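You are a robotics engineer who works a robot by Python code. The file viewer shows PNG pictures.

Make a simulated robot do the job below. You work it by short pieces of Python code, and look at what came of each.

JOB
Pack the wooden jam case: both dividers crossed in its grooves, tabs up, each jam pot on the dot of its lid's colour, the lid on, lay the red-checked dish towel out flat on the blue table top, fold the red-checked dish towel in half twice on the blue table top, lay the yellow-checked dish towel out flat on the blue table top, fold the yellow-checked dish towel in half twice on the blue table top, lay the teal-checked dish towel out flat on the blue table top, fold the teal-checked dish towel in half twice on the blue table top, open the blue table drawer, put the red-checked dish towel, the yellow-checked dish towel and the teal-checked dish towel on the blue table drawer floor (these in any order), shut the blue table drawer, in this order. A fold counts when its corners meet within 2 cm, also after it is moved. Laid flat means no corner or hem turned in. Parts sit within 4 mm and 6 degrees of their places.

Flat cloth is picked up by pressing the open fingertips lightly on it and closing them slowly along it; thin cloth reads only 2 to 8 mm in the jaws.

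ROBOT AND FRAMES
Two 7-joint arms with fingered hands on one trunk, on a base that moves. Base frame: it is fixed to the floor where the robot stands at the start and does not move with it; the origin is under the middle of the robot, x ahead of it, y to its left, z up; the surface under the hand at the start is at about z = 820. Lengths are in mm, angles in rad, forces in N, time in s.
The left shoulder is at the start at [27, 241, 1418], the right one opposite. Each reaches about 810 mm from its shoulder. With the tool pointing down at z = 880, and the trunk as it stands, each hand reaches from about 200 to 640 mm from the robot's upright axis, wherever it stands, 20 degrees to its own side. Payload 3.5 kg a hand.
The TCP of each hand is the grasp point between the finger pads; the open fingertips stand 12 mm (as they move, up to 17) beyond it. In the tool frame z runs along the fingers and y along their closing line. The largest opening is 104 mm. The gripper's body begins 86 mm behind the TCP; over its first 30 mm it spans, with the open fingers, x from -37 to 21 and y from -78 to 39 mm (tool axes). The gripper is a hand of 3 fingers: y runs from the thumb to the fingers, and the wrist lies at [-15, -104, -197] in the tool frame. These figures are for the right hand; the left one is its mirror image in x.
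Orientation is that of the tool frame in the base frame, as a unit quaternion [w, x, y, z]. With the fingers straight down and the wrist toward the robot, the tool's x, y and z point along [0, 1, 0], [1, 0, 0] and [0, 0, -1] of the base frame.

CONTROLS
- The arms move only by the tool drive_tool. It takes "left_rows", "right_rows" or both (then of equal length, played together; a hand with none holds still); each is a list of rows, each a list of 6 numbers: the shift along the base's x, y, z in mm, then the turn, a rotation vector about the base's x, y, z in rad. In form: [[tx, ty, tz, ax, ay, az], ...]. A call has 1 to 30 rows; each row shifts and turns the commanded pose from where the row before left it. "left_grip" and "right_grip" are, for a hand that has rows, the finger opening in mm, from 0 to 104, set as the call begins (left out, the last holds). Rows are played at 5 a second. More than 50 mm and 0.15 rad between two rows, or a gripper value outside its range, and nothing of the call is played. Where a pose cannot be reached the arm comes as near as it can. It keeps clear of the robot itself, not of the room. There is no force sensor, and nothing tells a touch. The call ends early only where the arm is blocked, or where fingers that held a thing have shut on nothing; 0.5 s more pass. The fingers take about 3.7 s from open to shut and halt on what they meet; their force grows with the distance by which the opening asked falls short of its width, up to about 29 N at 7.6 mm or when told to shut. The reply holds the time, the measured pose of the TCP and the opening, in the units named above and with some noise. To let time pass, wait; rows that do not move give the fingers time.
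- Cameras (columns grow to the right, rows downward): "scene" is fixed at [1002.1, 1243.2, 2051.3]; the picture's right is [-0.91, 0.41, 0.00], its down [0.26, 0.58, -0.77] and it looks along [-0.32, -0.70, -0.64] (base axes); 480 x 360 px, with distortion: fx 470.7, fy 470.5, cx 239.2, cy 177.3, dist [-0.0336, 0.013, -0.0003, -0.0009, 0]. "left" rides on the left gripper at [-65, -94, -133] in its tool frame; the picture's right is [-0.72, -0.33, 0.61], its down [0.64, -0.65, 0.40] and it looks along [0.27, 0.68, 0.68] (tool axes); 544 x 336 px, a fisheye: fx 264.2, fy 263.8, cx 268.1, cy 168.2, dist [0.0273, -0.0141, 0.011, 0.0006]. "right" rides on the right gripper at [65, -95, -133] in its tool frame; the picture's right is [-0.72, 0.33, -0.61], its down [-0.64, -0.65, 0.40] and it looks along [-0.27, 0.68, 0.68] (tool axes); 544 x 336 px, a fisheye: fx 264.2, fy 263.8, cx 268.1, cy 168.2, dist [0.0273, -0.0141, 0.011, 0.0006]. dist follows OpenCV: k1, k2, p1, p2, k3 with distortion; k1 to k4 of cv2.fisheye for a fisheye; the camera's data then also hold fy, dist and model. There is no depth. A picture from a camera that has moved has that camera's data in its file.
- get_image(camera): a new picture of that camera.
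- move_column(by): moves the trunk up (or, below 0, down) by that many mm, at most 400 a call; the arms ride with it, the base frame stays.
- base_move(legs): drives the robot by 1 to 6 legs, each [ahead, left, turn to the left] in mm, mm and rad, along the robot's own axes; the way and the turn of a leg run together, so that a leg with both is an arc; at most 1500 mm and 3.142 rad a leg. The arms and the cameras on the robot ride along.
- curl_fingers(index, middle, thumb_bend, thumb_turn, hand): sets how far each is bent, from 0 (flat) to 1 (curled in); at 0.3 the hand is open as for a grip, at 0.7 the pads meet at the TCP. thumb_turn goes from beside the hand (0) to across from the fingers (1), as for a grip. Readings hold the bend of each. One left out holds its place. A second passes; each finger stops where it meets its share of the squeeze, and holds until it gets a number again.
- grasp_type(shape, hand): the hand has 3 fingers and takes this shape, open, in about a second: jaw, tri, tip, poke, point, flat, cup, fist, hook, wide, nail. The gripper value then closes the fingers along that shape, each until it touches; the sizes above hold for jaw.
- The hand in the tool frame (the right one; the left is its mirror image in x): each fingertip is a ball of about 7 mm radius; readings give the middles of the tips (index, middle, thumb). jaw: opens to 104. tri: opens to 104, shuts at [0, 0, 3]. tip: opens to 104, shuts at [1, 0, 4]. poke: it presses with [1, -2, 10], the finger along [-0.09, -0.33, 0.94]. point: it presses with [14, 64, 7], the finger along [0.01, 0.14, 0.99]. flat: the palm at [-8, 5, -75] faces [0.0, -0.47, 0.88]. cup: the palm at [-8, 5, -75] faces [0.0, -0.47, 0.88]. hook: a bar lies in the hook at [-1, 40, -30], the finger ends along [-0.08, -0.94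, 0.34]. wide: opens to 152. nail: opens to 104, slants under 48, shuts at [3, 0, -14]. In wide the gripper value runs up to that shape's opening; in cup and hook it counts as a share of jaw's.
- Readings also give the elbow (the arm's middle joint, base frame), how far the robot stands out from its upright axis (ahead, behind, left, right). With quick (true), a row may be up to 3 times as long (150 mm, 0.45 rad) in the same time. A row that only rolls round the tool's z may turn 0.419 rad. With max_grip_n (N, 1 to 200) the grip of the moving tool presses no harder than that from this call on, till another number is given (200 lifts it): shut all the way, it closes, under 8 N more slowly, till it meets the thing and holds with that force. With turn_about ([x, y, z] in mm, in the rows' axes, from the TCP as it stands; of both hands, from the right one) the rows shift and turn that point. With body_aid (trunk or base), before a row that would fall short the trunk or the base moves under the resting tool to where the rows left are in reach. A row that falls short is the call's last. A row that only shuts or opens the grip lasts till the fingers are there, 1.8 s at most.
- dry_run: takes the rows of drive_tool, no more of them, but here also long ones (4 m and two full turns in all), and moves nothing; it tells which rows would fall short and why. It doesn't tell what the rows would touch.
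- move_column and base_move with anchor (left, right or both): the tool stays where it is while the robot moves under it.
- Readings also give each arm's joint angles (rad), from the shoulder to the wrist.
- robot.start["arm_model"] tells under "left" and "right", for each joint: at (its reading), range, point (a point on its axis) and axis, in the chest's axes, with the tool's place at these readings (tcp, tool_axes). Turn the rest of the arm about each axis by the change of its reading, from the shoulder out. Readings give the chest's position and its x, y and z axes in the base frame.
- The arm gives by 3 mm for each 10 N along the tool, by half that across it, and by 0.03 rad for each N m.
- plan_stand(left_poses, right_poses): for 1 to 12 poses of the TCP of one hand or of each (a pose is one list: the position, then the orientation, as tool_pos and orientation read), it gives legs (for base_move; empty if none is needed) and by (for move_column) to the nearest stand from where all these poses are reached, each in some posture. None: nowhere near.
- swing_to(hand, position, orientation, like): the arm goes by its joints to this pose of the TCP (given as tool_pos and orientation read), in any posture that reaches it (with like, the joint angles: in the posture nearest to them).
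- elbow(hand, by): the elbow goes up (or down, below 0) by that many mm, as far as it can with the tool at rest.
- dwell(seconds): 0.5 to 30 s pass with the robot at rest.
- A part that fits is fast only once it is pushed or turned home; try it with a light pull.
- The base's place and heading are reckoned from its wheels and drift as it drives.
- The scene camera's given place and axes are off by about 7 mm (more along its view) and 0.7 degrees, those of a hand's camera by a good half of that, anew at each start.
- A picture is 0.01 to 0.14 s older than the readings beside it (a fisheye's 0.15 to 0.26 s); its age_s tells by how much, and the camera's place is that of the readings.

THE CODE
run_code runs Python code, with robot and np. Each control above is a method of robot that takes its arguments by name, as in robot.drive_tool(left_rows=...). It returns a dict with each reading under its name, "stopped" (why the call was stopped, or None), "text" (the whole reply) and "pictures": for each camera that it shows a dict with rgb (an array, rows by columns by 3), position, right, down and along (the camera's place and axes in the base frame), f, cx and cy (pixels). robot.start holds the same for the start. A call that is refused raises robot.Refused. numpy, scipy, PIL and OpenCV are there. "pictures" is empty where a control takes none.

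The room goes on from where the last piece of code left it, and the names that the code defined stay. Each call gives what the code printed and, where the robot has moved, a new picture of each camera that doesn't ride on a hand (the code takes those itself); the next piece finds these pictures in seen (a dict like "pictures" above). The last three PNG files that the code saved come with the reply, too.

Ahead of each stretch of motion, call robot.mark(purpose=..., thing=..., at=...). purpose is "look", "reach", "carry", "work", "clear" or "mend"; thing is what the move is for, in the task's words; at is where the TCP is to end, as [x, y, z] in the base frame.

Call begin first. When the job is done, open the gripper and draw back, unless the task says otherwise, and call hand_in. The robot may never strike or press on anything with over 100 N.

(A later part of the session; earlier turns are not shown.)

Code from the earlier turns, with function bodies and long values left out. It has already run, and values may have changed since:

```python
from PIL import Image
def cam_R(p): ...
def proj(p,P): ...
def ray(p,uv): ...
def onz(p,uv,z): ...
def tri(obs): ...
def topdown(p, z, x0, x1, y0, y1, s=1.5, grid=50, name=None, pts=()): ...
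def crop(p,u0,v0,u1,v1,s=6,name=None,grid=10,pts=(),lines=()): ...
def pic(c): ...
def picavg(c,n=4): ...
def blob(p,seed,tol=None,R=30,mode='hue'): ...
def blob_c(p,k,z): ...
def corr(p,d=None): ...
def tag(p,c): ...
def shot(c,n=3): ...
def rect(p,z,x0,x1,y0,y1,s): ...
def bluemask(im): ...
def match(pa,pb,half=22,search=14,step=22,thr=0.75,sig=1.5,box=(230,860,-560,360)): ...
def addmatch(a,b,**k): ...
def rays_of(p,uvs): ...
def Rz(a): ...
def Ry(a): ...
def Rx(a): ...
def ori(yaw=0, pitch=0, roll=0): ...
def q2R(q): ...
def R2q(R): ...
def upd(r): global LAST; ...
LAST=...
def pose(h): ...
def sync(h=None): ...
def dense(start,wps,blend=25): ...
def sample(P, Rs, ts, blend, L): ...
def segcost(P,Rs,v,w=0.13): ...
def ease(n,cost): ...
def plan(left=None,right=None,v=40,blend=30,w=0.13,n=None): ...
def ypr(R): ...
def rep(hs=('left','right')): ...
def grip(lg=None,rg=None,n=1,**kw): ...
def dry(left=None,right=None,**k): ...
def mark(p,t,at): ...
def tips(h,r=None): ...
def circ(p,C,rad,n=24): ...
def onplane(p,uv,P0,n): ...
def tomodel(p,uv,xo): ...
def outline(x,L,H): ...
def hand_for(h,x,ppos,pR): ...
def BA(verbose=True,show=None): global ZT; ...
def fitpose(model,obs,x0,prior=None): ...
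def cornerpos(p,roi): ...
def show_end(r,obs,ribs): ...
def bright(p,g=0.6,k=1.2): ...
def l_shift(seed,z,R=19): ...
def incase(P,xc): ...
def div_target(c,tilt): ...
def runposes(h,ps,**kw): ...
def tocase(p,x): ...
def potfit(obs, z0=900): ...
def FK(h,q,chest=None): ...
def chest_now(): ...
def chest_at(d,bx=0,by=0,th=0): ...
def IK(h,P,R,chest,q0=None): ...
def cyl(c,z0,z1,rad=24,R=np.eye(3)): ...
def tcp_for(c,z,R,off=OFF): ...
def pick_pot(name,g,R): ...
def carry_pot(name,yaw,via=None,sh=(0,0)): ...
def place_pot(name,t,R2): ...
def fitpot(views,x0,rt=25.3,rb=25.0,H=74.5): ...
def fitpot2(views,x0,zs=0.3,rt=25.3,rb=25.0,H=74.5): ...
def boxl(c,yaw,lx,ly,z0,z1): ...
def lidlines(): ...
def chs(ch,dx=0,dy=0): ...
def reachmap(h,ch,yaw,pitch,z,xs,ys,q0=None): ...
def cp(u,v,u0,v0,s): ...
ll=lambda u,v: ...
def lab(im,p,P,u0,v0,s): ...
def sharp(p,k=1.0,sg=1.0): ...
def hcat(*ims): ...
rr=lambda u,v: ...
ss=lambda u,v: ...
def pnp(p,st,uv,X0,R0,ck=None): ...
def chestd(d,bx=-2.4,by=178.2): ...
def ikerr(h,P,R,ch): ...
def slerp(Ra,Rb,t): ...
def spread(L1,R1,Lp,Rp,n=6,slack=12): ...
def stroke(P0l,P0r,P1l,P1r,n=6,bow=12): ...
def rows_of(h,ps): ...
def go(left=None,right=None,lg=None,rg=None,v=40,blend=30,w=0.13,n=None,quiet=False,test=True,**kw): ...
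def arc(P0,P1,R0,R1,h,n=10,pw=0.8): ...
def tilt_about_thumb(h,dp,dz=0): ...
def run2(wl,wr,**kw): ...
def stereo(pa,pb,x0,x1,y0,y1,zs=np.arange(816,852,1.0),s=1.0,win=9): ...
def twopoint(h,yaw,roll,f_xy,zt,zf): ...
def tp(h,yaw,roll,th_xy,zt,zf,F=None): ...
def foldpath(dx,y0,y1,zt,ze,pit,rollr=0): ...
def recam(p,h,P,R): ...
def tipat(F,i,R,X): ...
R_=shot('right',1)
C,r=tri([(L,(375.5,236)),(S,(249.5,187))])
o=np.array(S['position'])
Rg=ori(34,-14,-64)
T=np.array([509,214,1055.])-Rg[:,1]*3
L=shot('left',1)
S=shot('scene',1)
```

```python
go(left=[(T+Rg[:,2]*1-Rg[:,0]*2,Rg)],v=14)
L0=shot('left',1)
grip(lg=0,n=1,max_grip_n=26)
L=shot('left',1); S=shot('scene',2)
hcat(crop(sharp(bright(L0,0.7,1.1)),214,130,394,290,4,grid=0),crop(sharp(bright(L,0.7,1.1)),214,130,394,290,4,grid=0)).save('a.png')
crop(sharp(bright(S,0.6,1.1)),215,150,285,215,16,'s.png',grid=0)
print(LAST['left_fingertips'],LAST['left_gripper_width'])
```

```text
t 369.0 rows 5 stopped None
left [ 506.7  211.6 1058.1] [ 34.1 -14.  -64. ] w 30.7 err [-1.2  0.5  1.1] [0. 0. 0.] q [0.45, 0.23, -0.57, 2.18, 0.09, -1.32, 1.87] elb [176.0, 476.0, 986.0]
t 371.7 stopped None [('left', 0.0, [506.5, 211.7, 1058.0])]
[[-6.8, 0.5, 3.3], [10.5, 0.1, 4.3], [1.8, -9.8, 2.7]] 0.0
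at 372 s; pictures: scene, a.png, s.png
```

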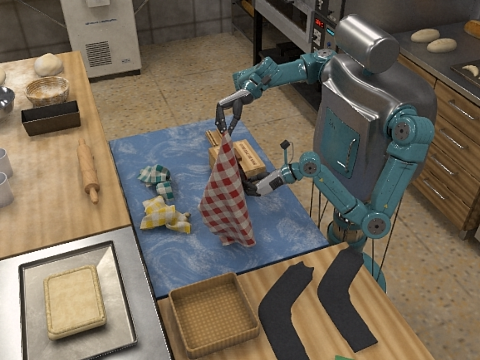

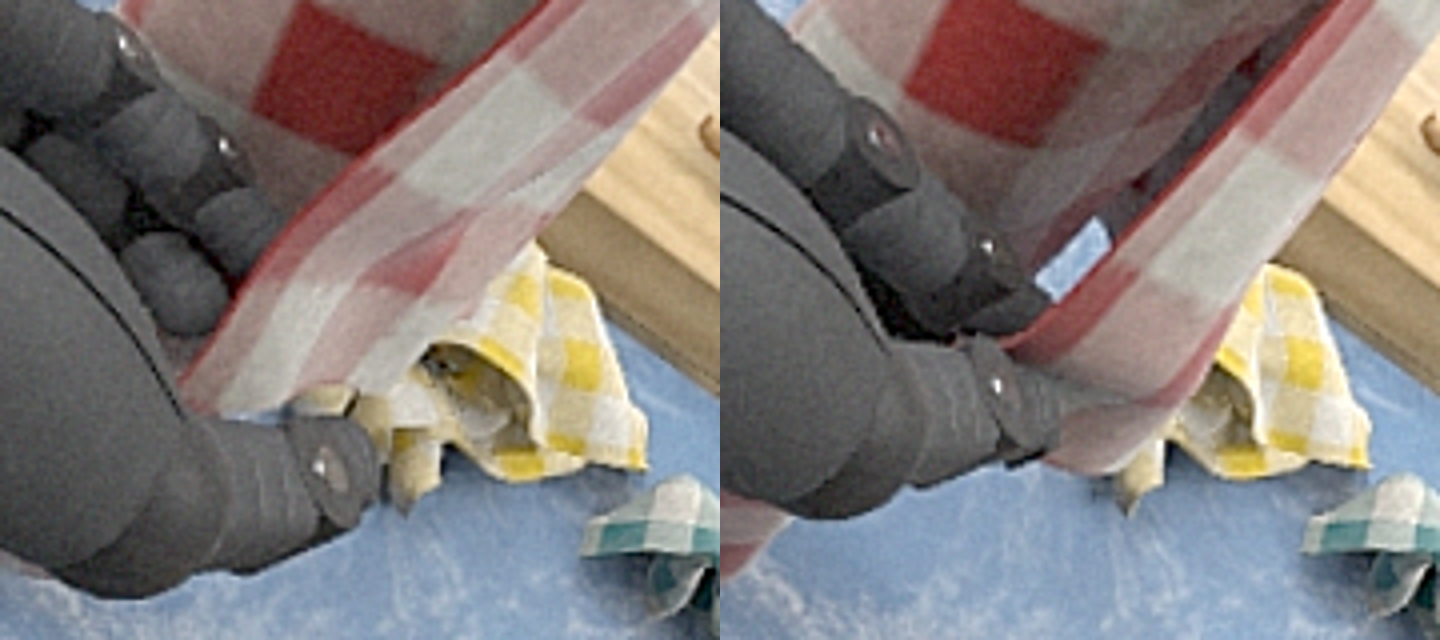

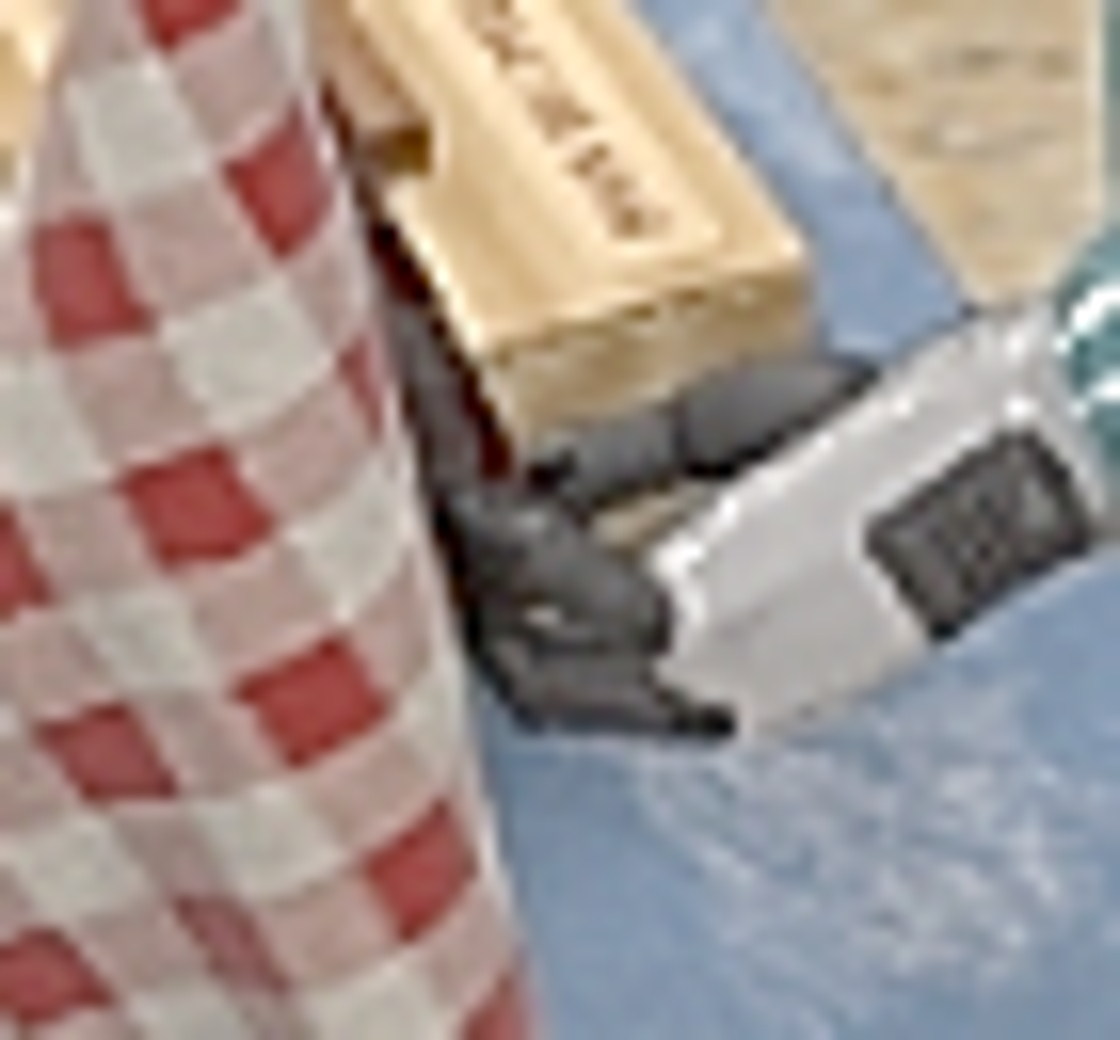

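```python
RL0=ori(-10,5,-28); RR0=ori(5,5,32)
L1=np.array([505,320,1240.]); R1=np.array([500,125,1240.])
wl,wr=spread(L1,R1,RL0,RR0,slack=8)
mark('mend','red-checked dish towel',L1)
go(left=wl,right=wr,v=26,w=0.1,blend=10)
upd(robot.dwell(seconds=0.5))
L=shot('left',1); R_=shot('right',1); S=shot('scene',1)
Image.fromarray(sharp(bright(L,0.7,1.1))['rgb']).resize((1632,1008),Image.BICUBIC).save('a.png')
Image.fromarray(sharp(bright(R_,0.7,1.1))['rgb']).resize((1632,1008),Image.BICUBIC).save('b.png')
crop(sharp(S),180,60,340,260,6,'s.png',grid=0)
```

```text
t 375.5 rows 13 stopped None
left [ 503.3  320.3 1240.6] [-10.3   5.  -28.1] w 0.0 err [-1.7  0.3  0.6] [-0.1  0.  -0.3] q [1.25, 0.59, -0.45, 1.91, 1.18, -1.66, 0.87] elb [296.0, 579.0, 1177.0]
right [ 498.9  124.6 1240.2] [ 5.1  5.3 32. ] w 0.0 err [-1.1 -0.4  0.2] [ 0.  -0.3  0.1] q [1.4, 0.56, -0.75, 1.97, 1.1, -1.51, 1.24] elb [316.0, -202.0, 1207.0]
at 377 s; pictures: scene, a.png, b.png, s.png
```

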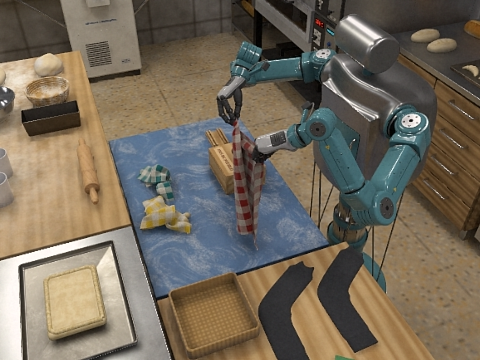

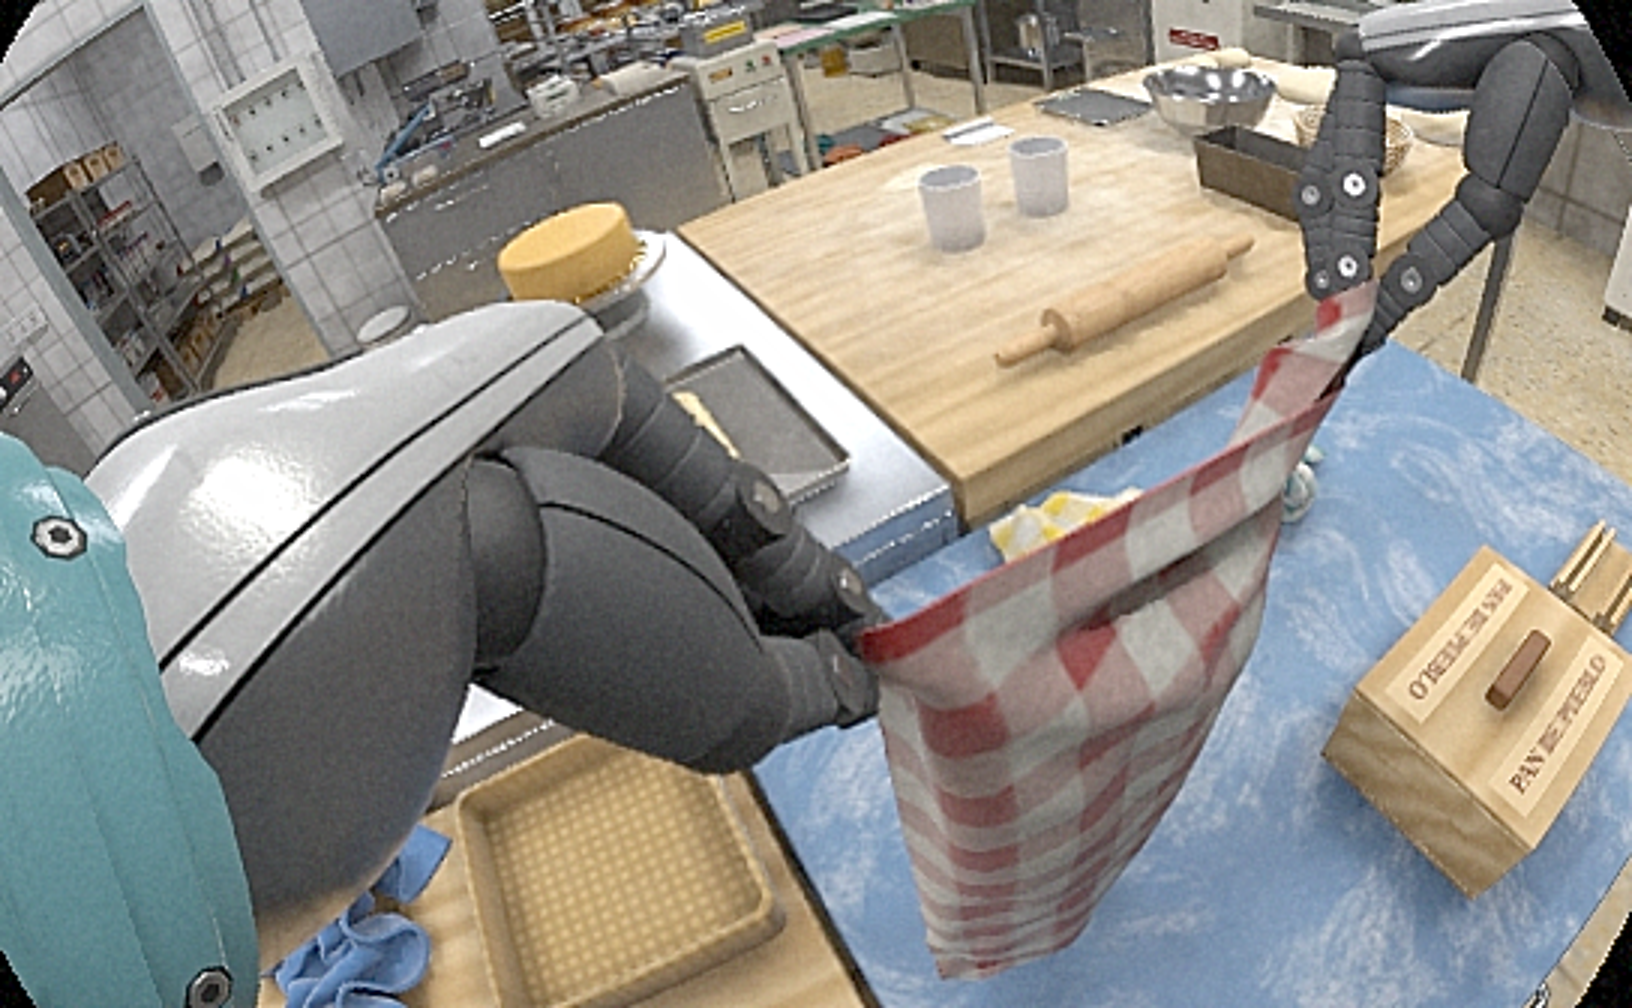

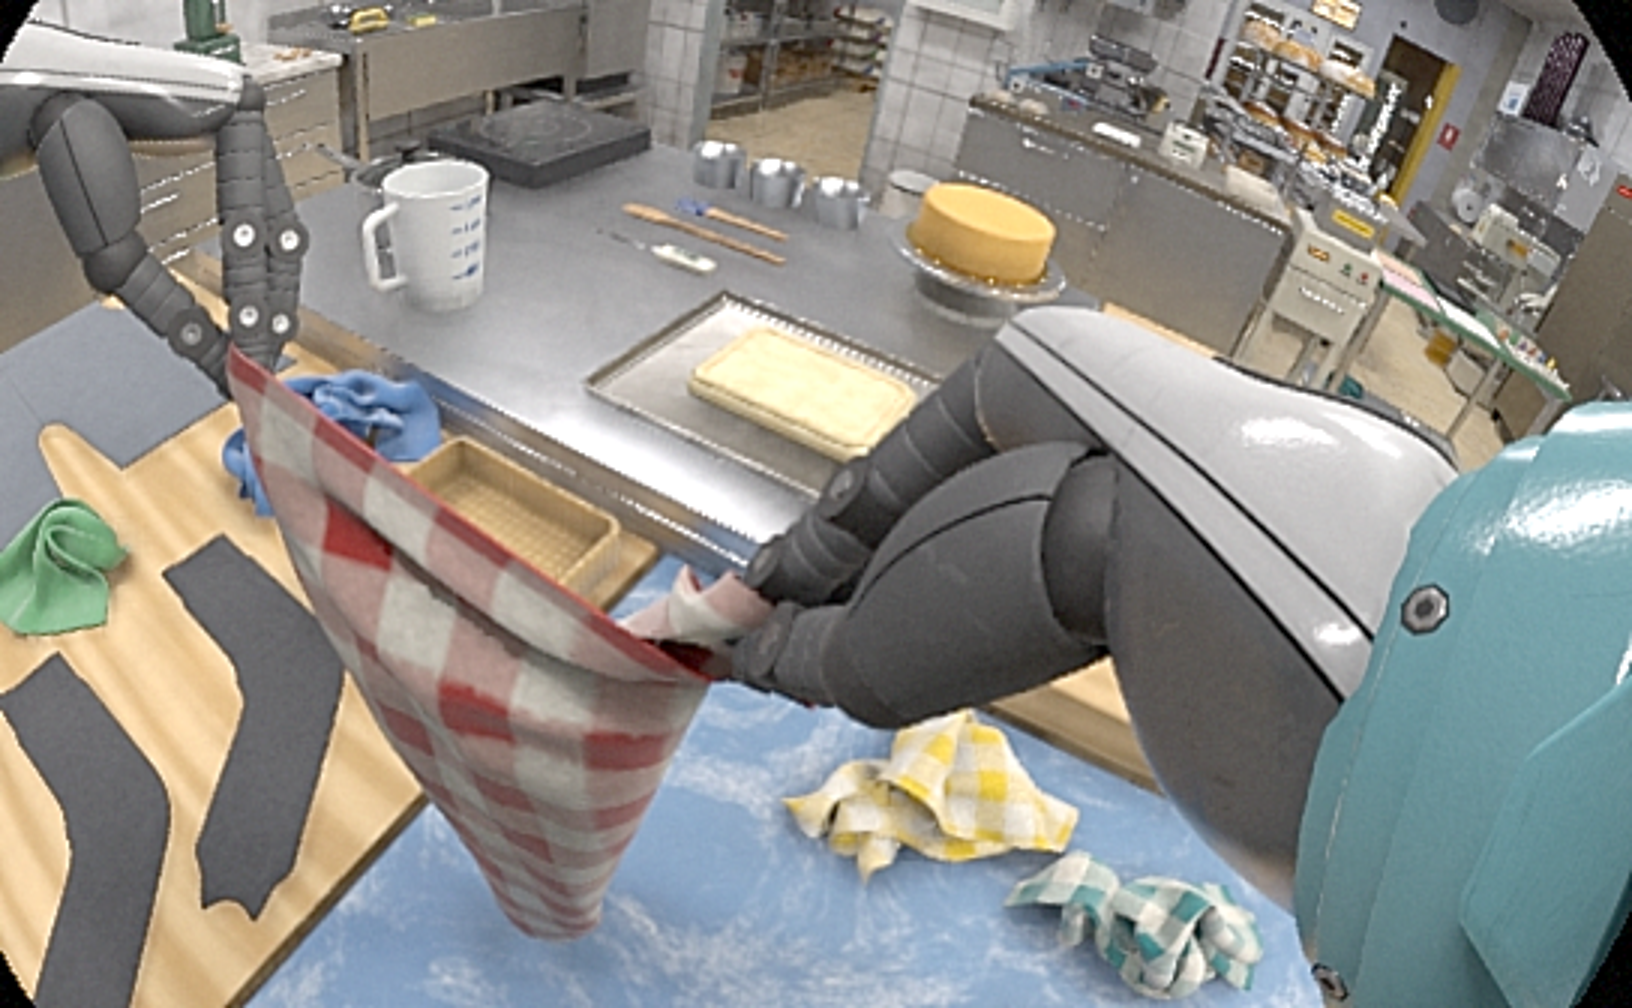

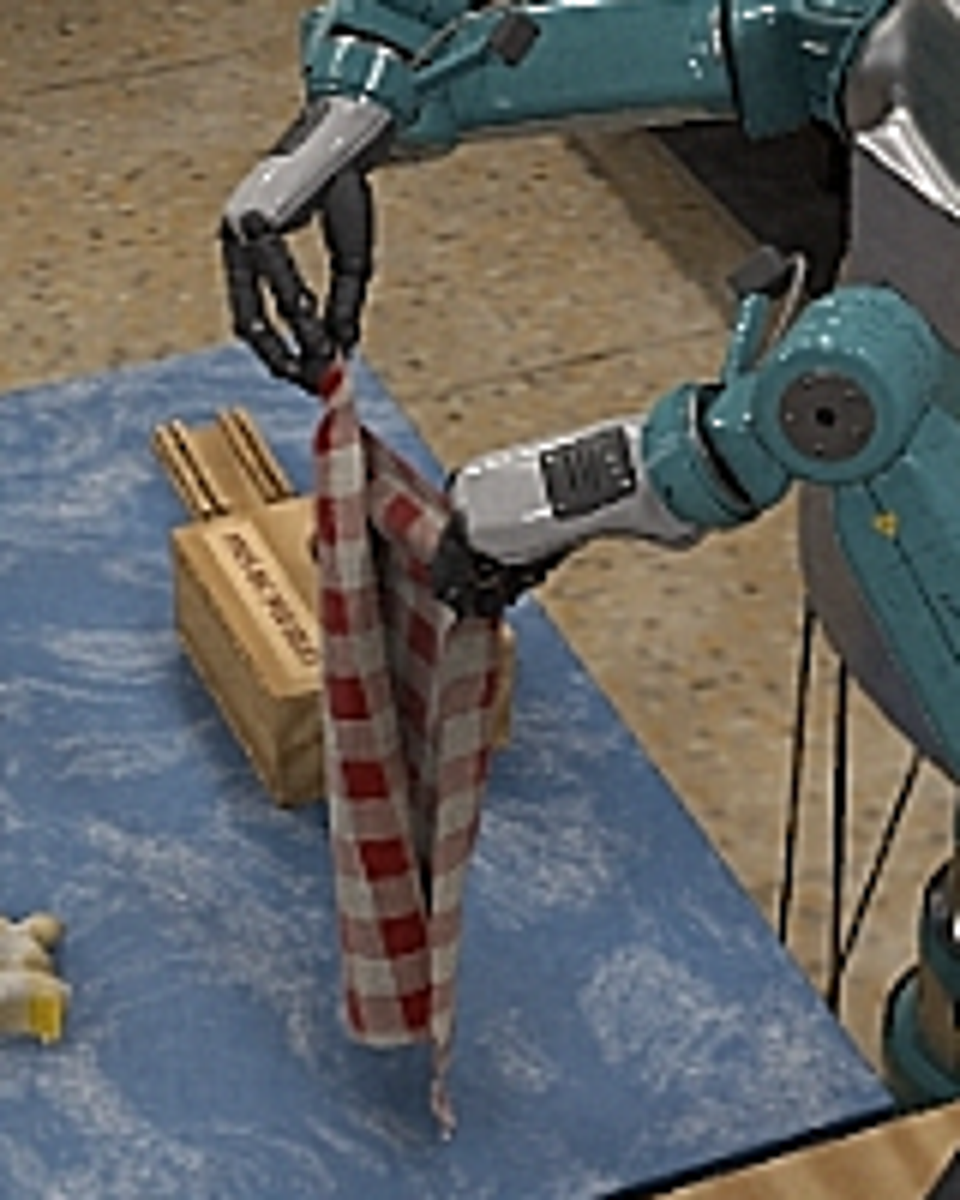

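```python
L1=np.array([510,295,1266.]); R1=np.array([470,195,1085.])
wl,wr=spread(L1,R1,ori(-15,0,-15),ori(0,0,62),slack=4)
mark('mend','red-checked dish towel',R1)
go(left=wl,right=wr,v=26,w=0.1,blend=10)
grip(rg=50,n=1)
go(right=[(np.array([435,135,1075.]),ori(0,0,68))],v=20)
upd(robot.dwell(seconds=1.5))
L=shot('left',1); R_=shot('right',1); S=shot('scene',1)
crop(sharp(bright(L,0.7,1.1)),200,170,380,336,6,'a.png',grid=10)
Image.fromarray(sharp(bright(R_,0.7,1.1))['rgb']).resize((1632,1008),Image.BICUBIC).save('b.png')
crop(sharp(S),180,80,340,260,6,'s.png',grid=0)
```

```text
t 379.3 rows 9 stopped None
left [ 508.9  296.4 1266. ] [-14.9  -0.2 -15.1] w 0.0 err [-1.1  1.4  0. ] [-0.1  0.2  0.1] q [1.56, 0.5, -0.71, 1.7, 1.23, -1.77, 0.81] elb [324.0, 551.0, 1250.0]
right [ 468.6  194.6 1084.7] [ 0.3  0.1 61.9] w 0.0 err [-1.4 -0.4 -0.3] [-0.1 -0.1  0.3] q [0.71, 0.55, -0.77, 2.12, 0.67, -0.89, 1.5] elb [225.0, -201.0, 1050.0]
t 380.6 stopped None [('right', 50.2, [468.9, 194.0, 1085.0])]
t 382.1 rows 5 stopped None
right [ 433.6  133.8 1075. ] [-0.1  0.  67.6] w 50.2 err [-1.4 -1.2  0. ] [-0.4 -0.  -0.1] q [0.49, 0.8, -0.65, 2.26, 0.78, -0.66, 1.48] elb [161.0, -264.0, 1059.0]
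at 384 s; pictures: scene, a.png, b.png, s.png
```

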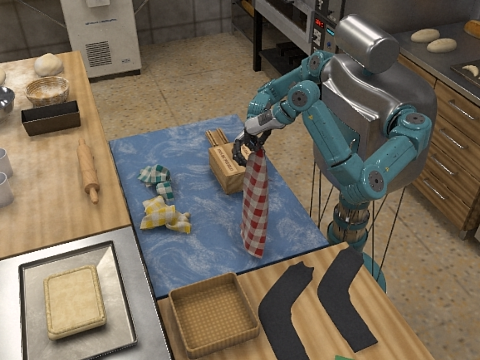

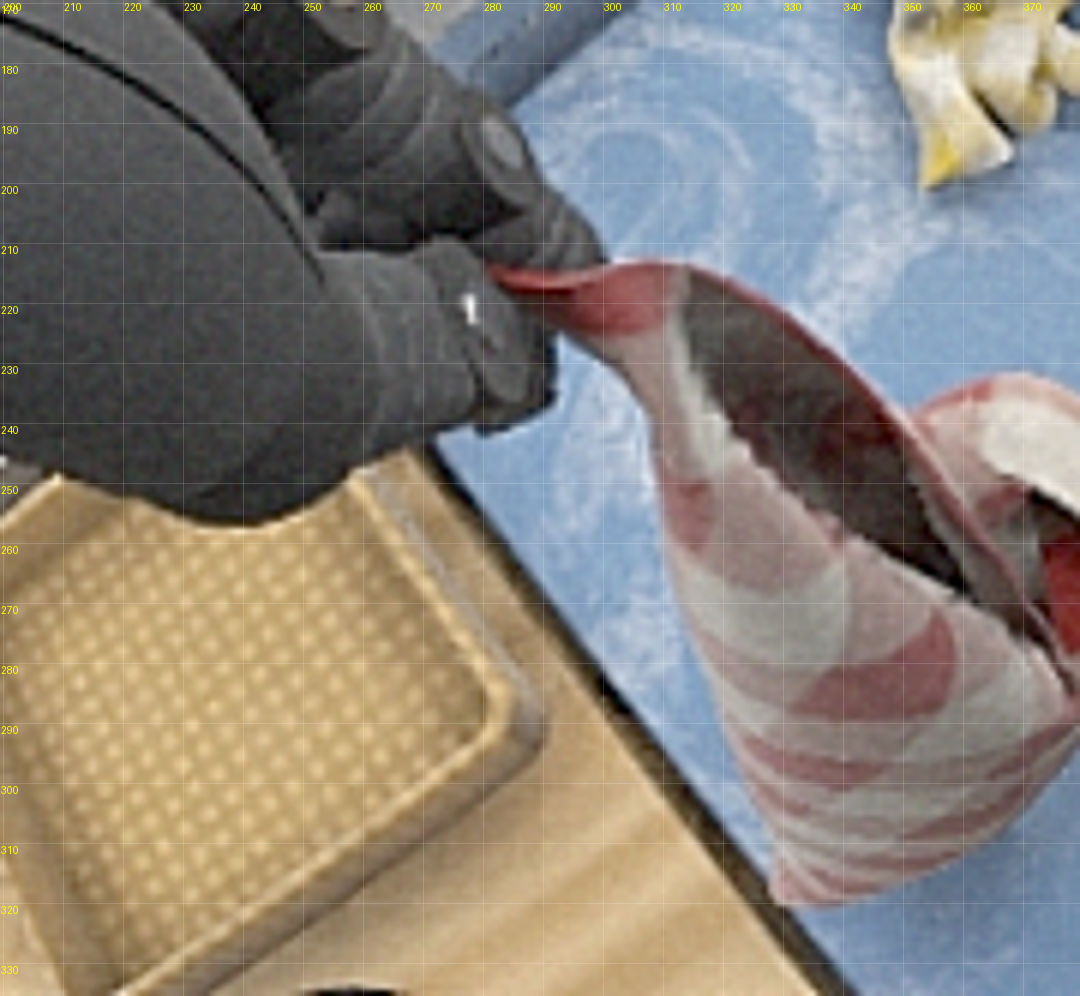

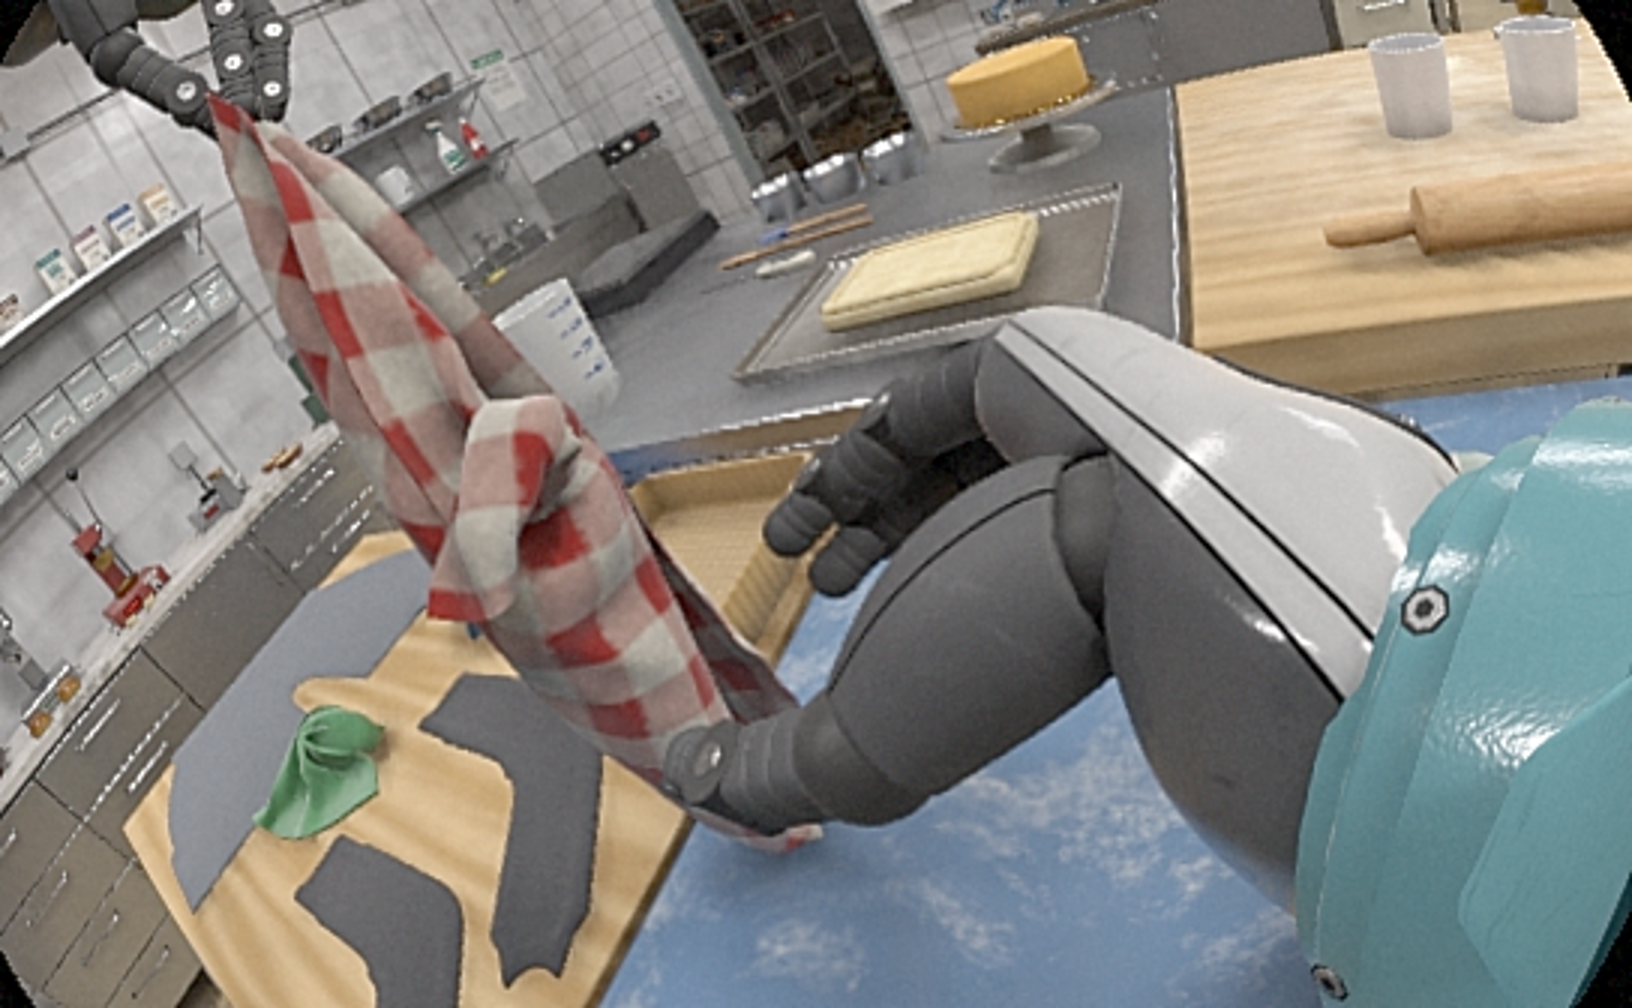

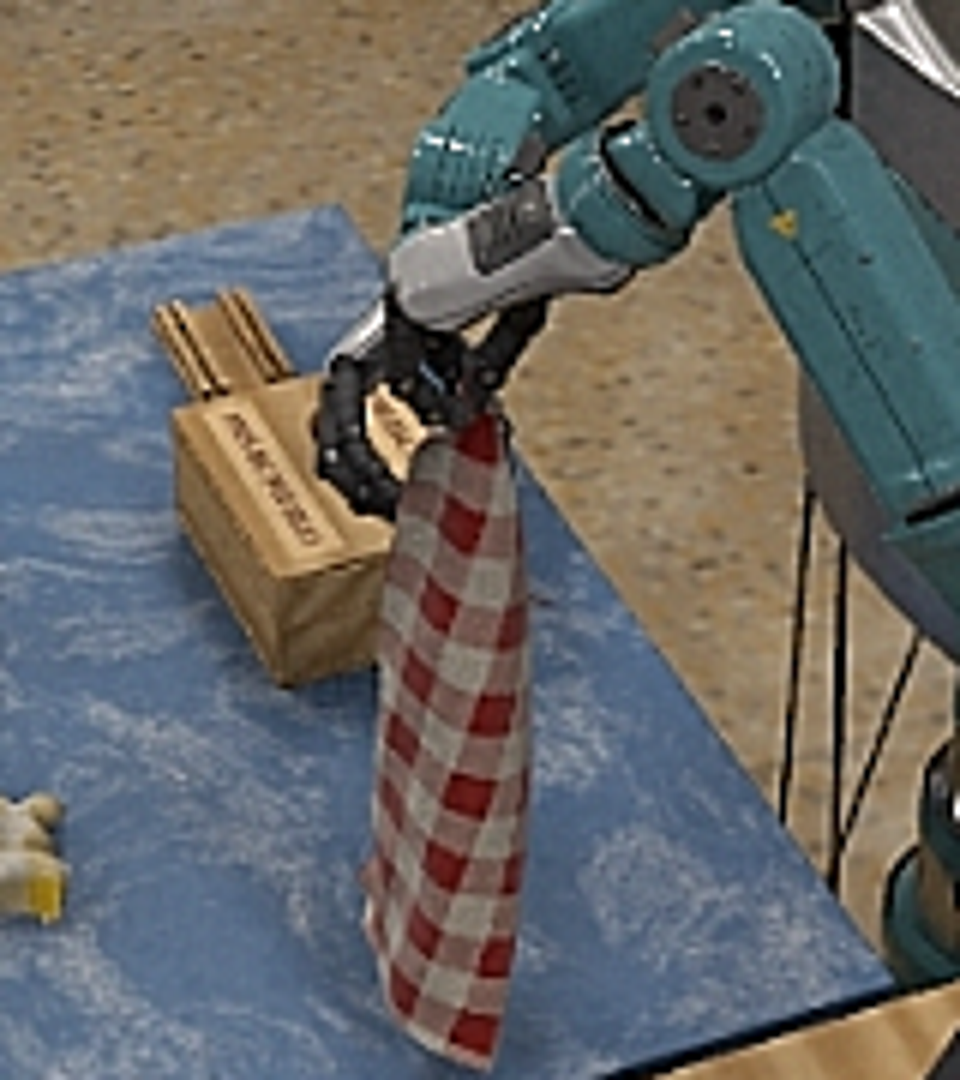

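```python
L=shot('left',2); R_=shot('right',2); S=shot('scene',4)
crop(sharp(bright(L,0.7,1.1)),280,190,440,336,8,'a.png',grid=10)
crop(sharp(bright(R_,0.6,1.1)),130,110,300,300,7,'b.png',grid=10)
crop(sharp(bright(S,0.7,1.1)),225,140,285,270,10,'s.png',grid=10)
```

```text
at 384 s; pictures: a.png, b.png, s.png
```

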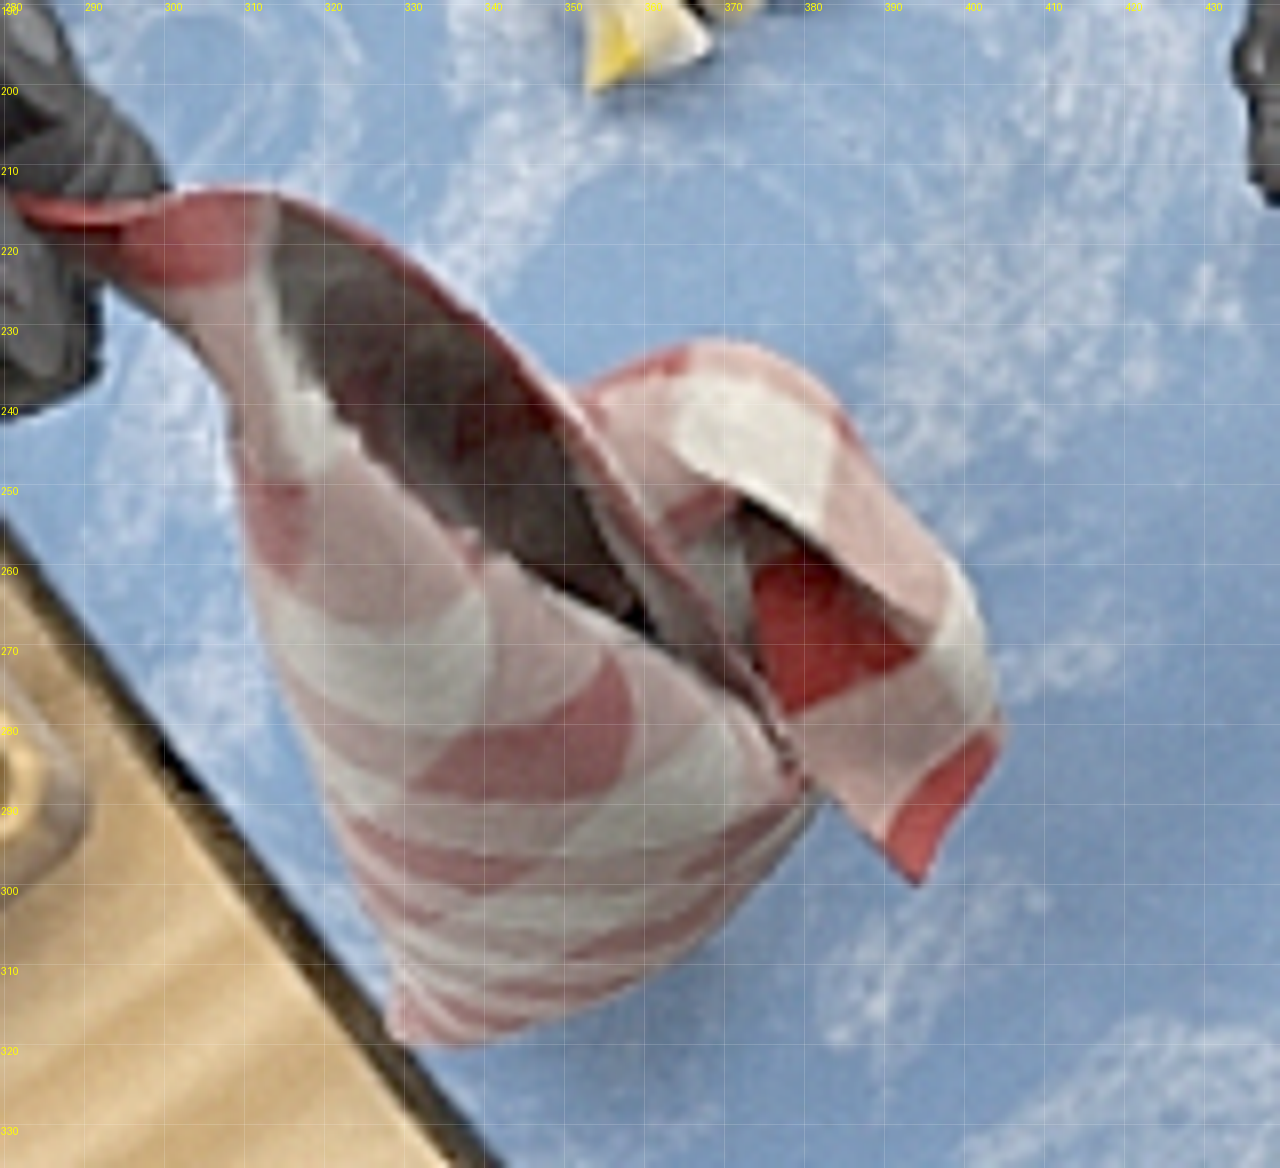

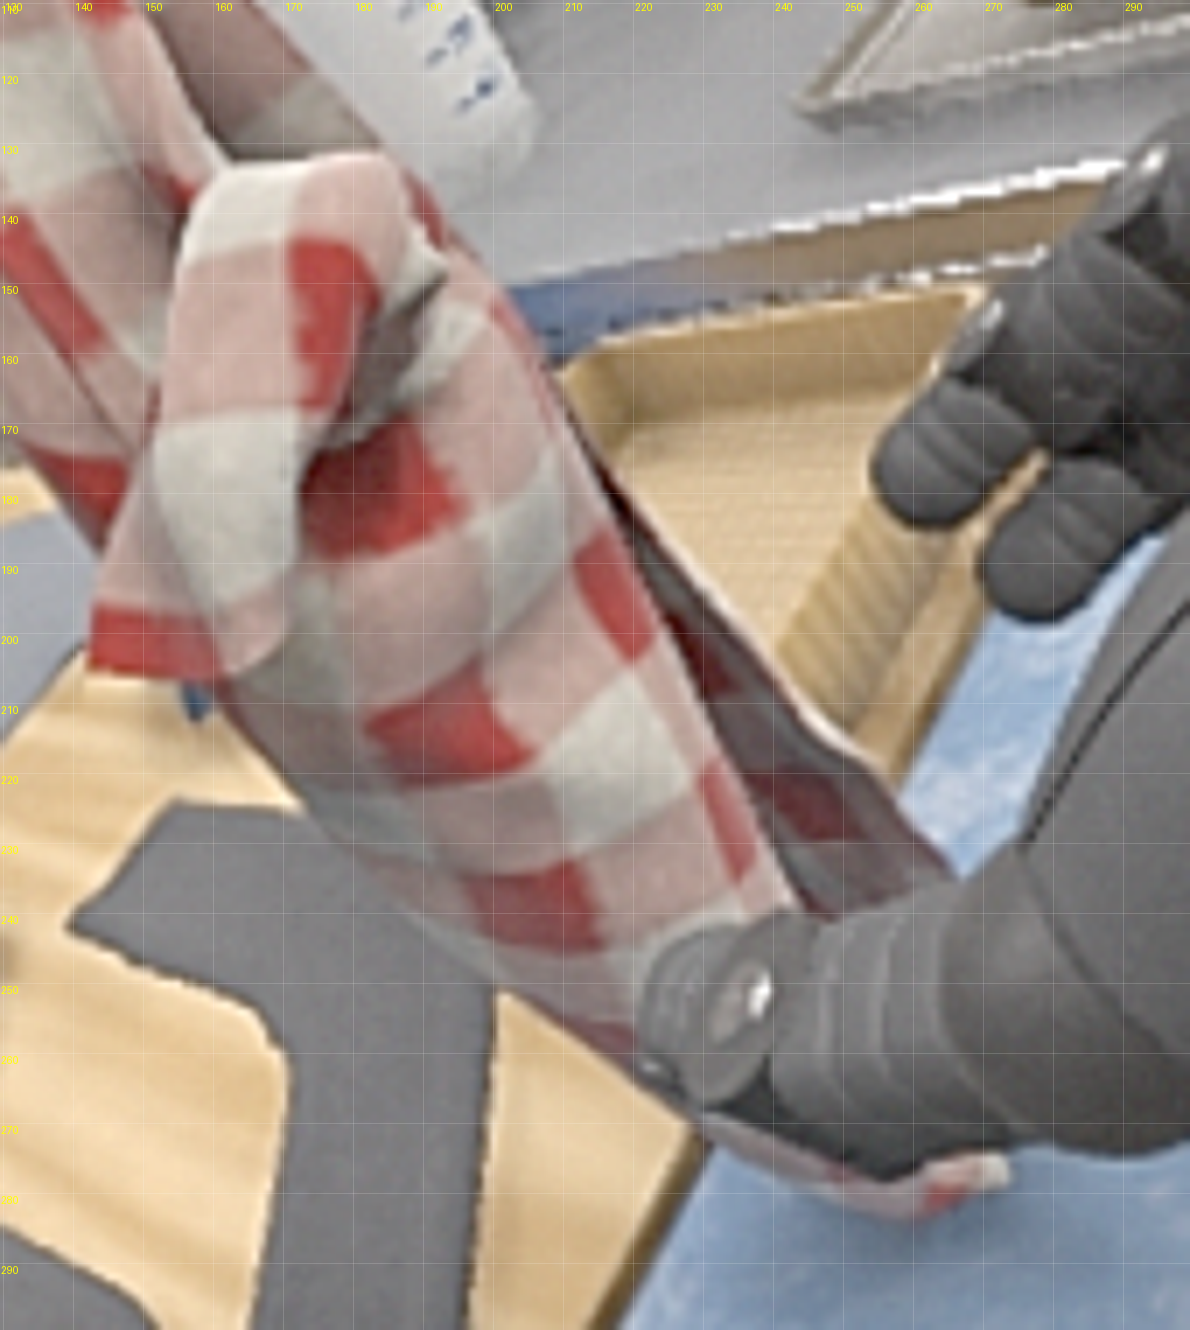

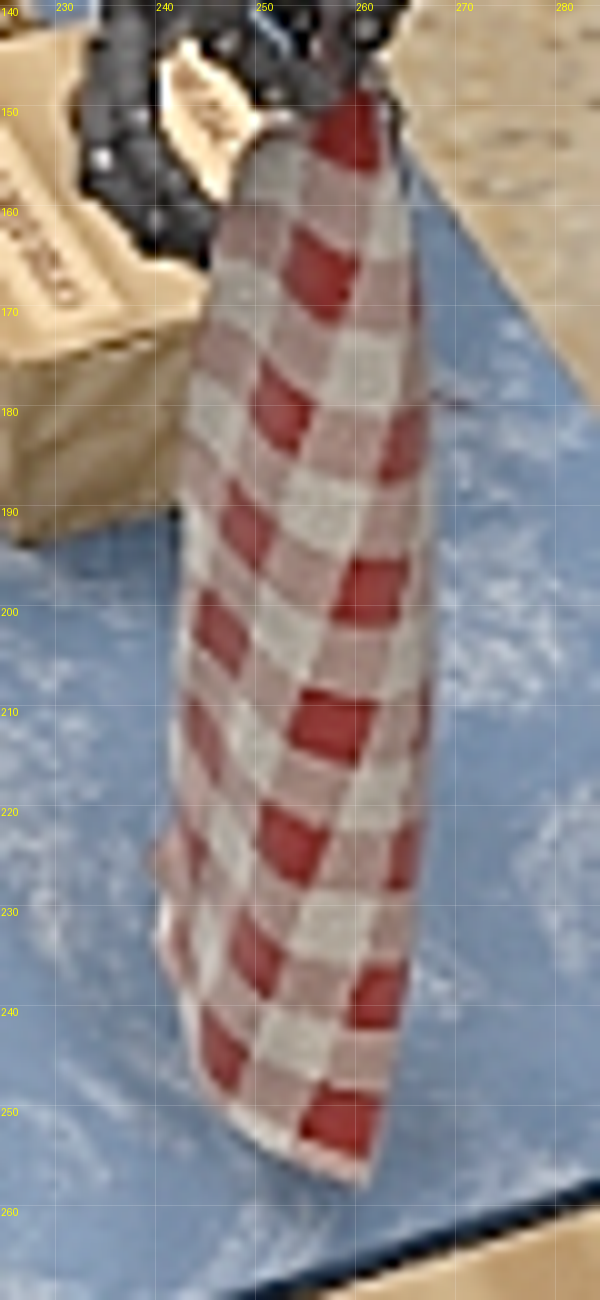

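```python
P=np.array([545,160,945.]); mark('reach','red-checked dish towel',P)
go(right=[(P,ori(0,0,62))],v=30,rg=44)
R_=shot('right',2); S=shot('scene',3)
Image.fromarray(sharp(bright(R_,0.6,1.1))['rgb']).resize((1632,1008),Image.BICUBIC).save('b.png')
crop(sharp(bright(S,0.7,1.1)),215,180,285,270,13,'s.png',grid=10)
```

```text
t 386.0 rows 8 stopped None
right [544.5 158.5 945.1] [-0.1 -0.1 62. ] w 42.8 err [-0.5 -1.5  0.1] [-0.   0.1 -0.1] q [0.74, 0.57, -1.0, 1.56, 1.05, -0.36, 1.03] elb [228.0, -203.1, 1054.0]
at 386 s; pictures: scene, b.png, s.png
```

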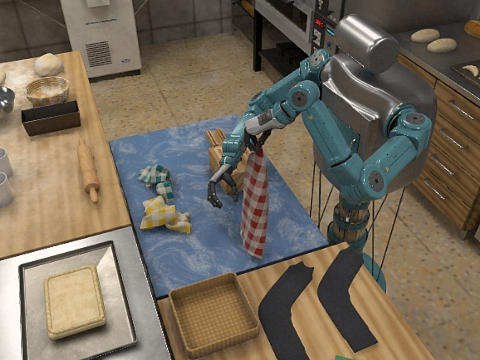

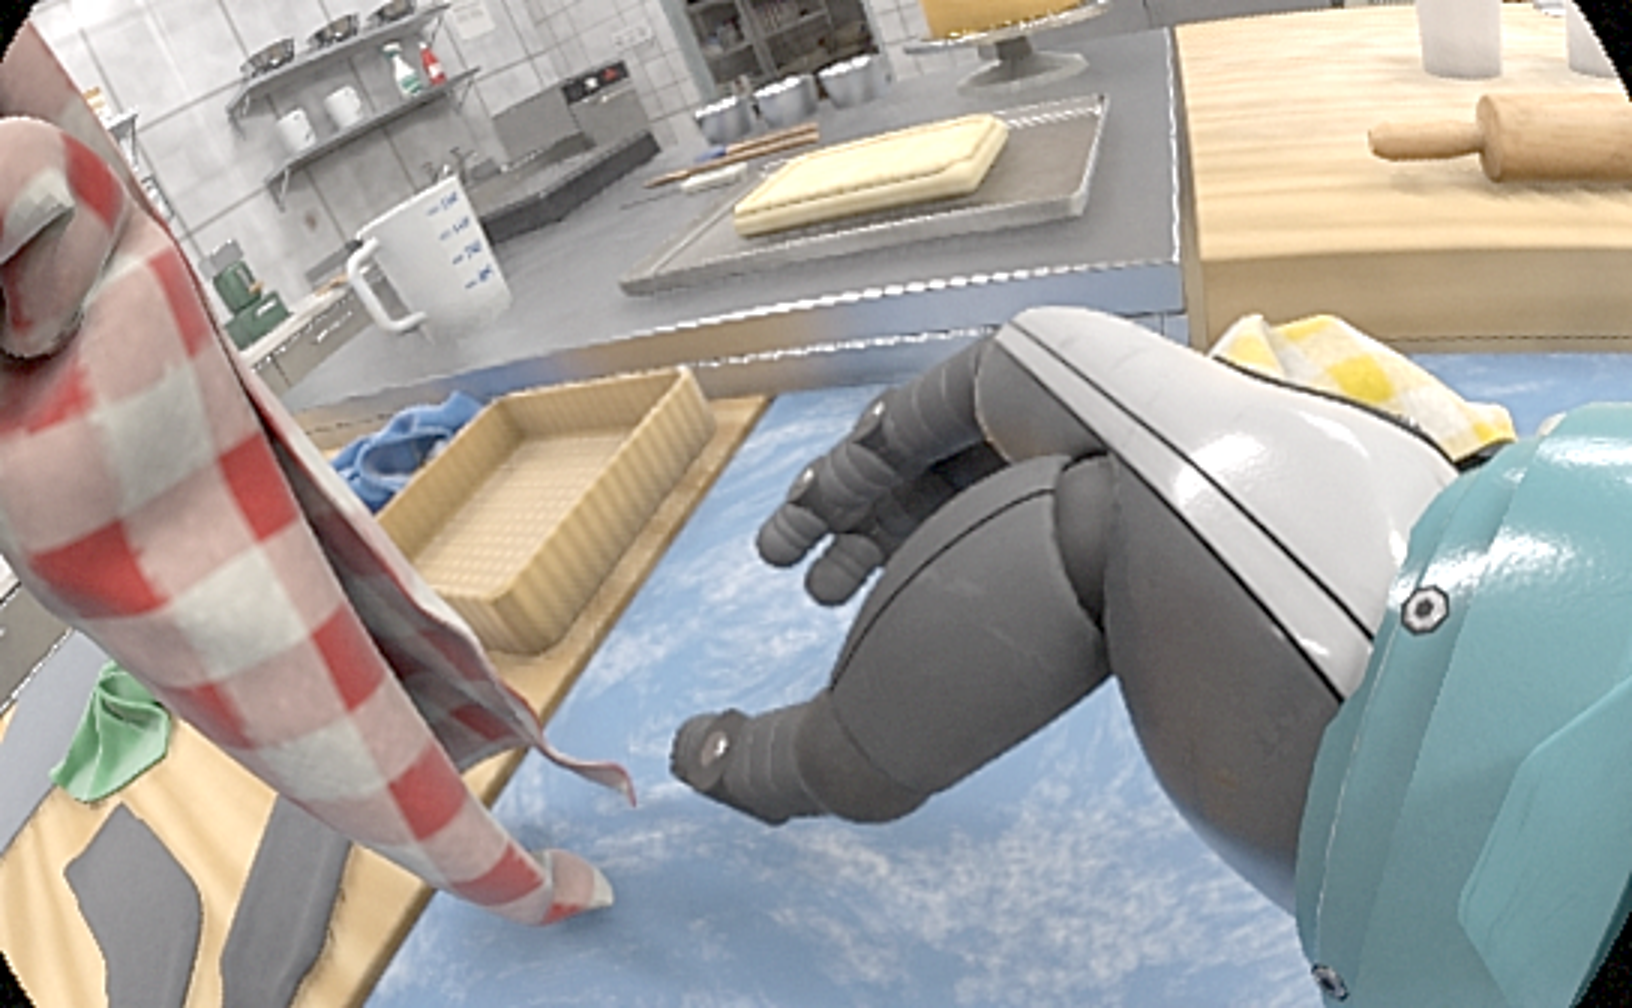

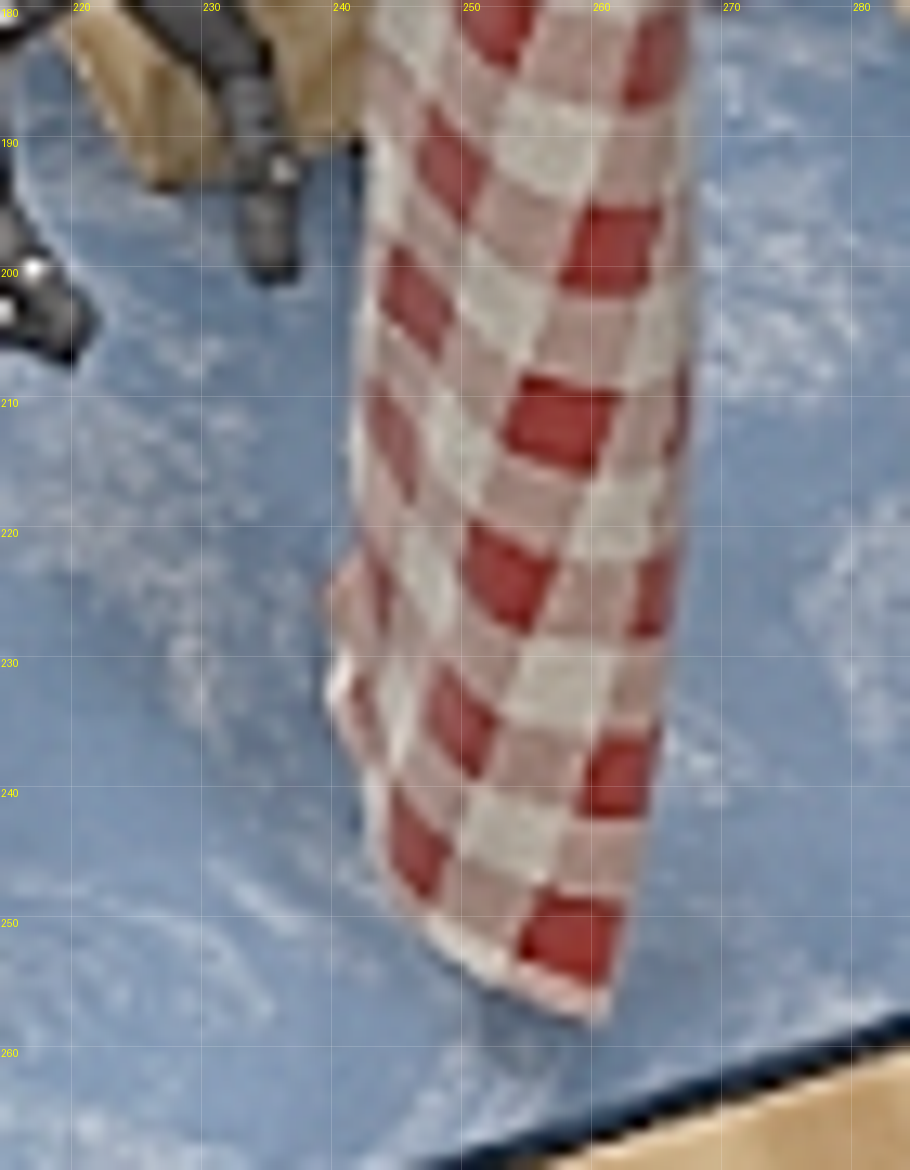

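```python
crop(sharp(bright(R_,0.6,1.1)),130,190,240,310,10,'b.png',grid=10)
print(tri([(R_,(211,268)),(S,(240.3,223))]))
print(tri([(R_,(208,255)),(S,(239.5,226))]))
print(tri([(R_,(178,245)),(S,(240,233))]))
print(tri([(R_,(211,268)),(S,(240,233))]))
print(tri([(R_,(208,255)),(S,(240,233))]))
print(tri([(R_,(203.5,300)),(S,(240,233))]),tri([(R_,(203.5,300)),(S,(240,225))]))
```

```text
(array([525.3, 221.8, 887.7]), [[0.7, -0.7], [0.3, 0.0]])
(array([535.9, 233.2, 888.1]), [[-0.9, 0.9], [-0.4, -0.0]])
(array([544. , 270.3, 892.7]), [[3.6, -3.3], [1.5, -0.0]])
(array([536.2, 243.3, 863. ]), [[0.6, -0.6], [0.3, 0.0]])
(array([542.9, 249. , 871.7]), [[-1.9, 1.8], [-0.8, -0.0]])
(array([517.4, 237.4, 850.7]), [[10.6, -10.5], [4.5, -0.4]]) (array([510.8, 220.4, 871.9]), [[11.0, -10.9], [4.1, -0.3]])
at 386 s; pictures: b.png
```

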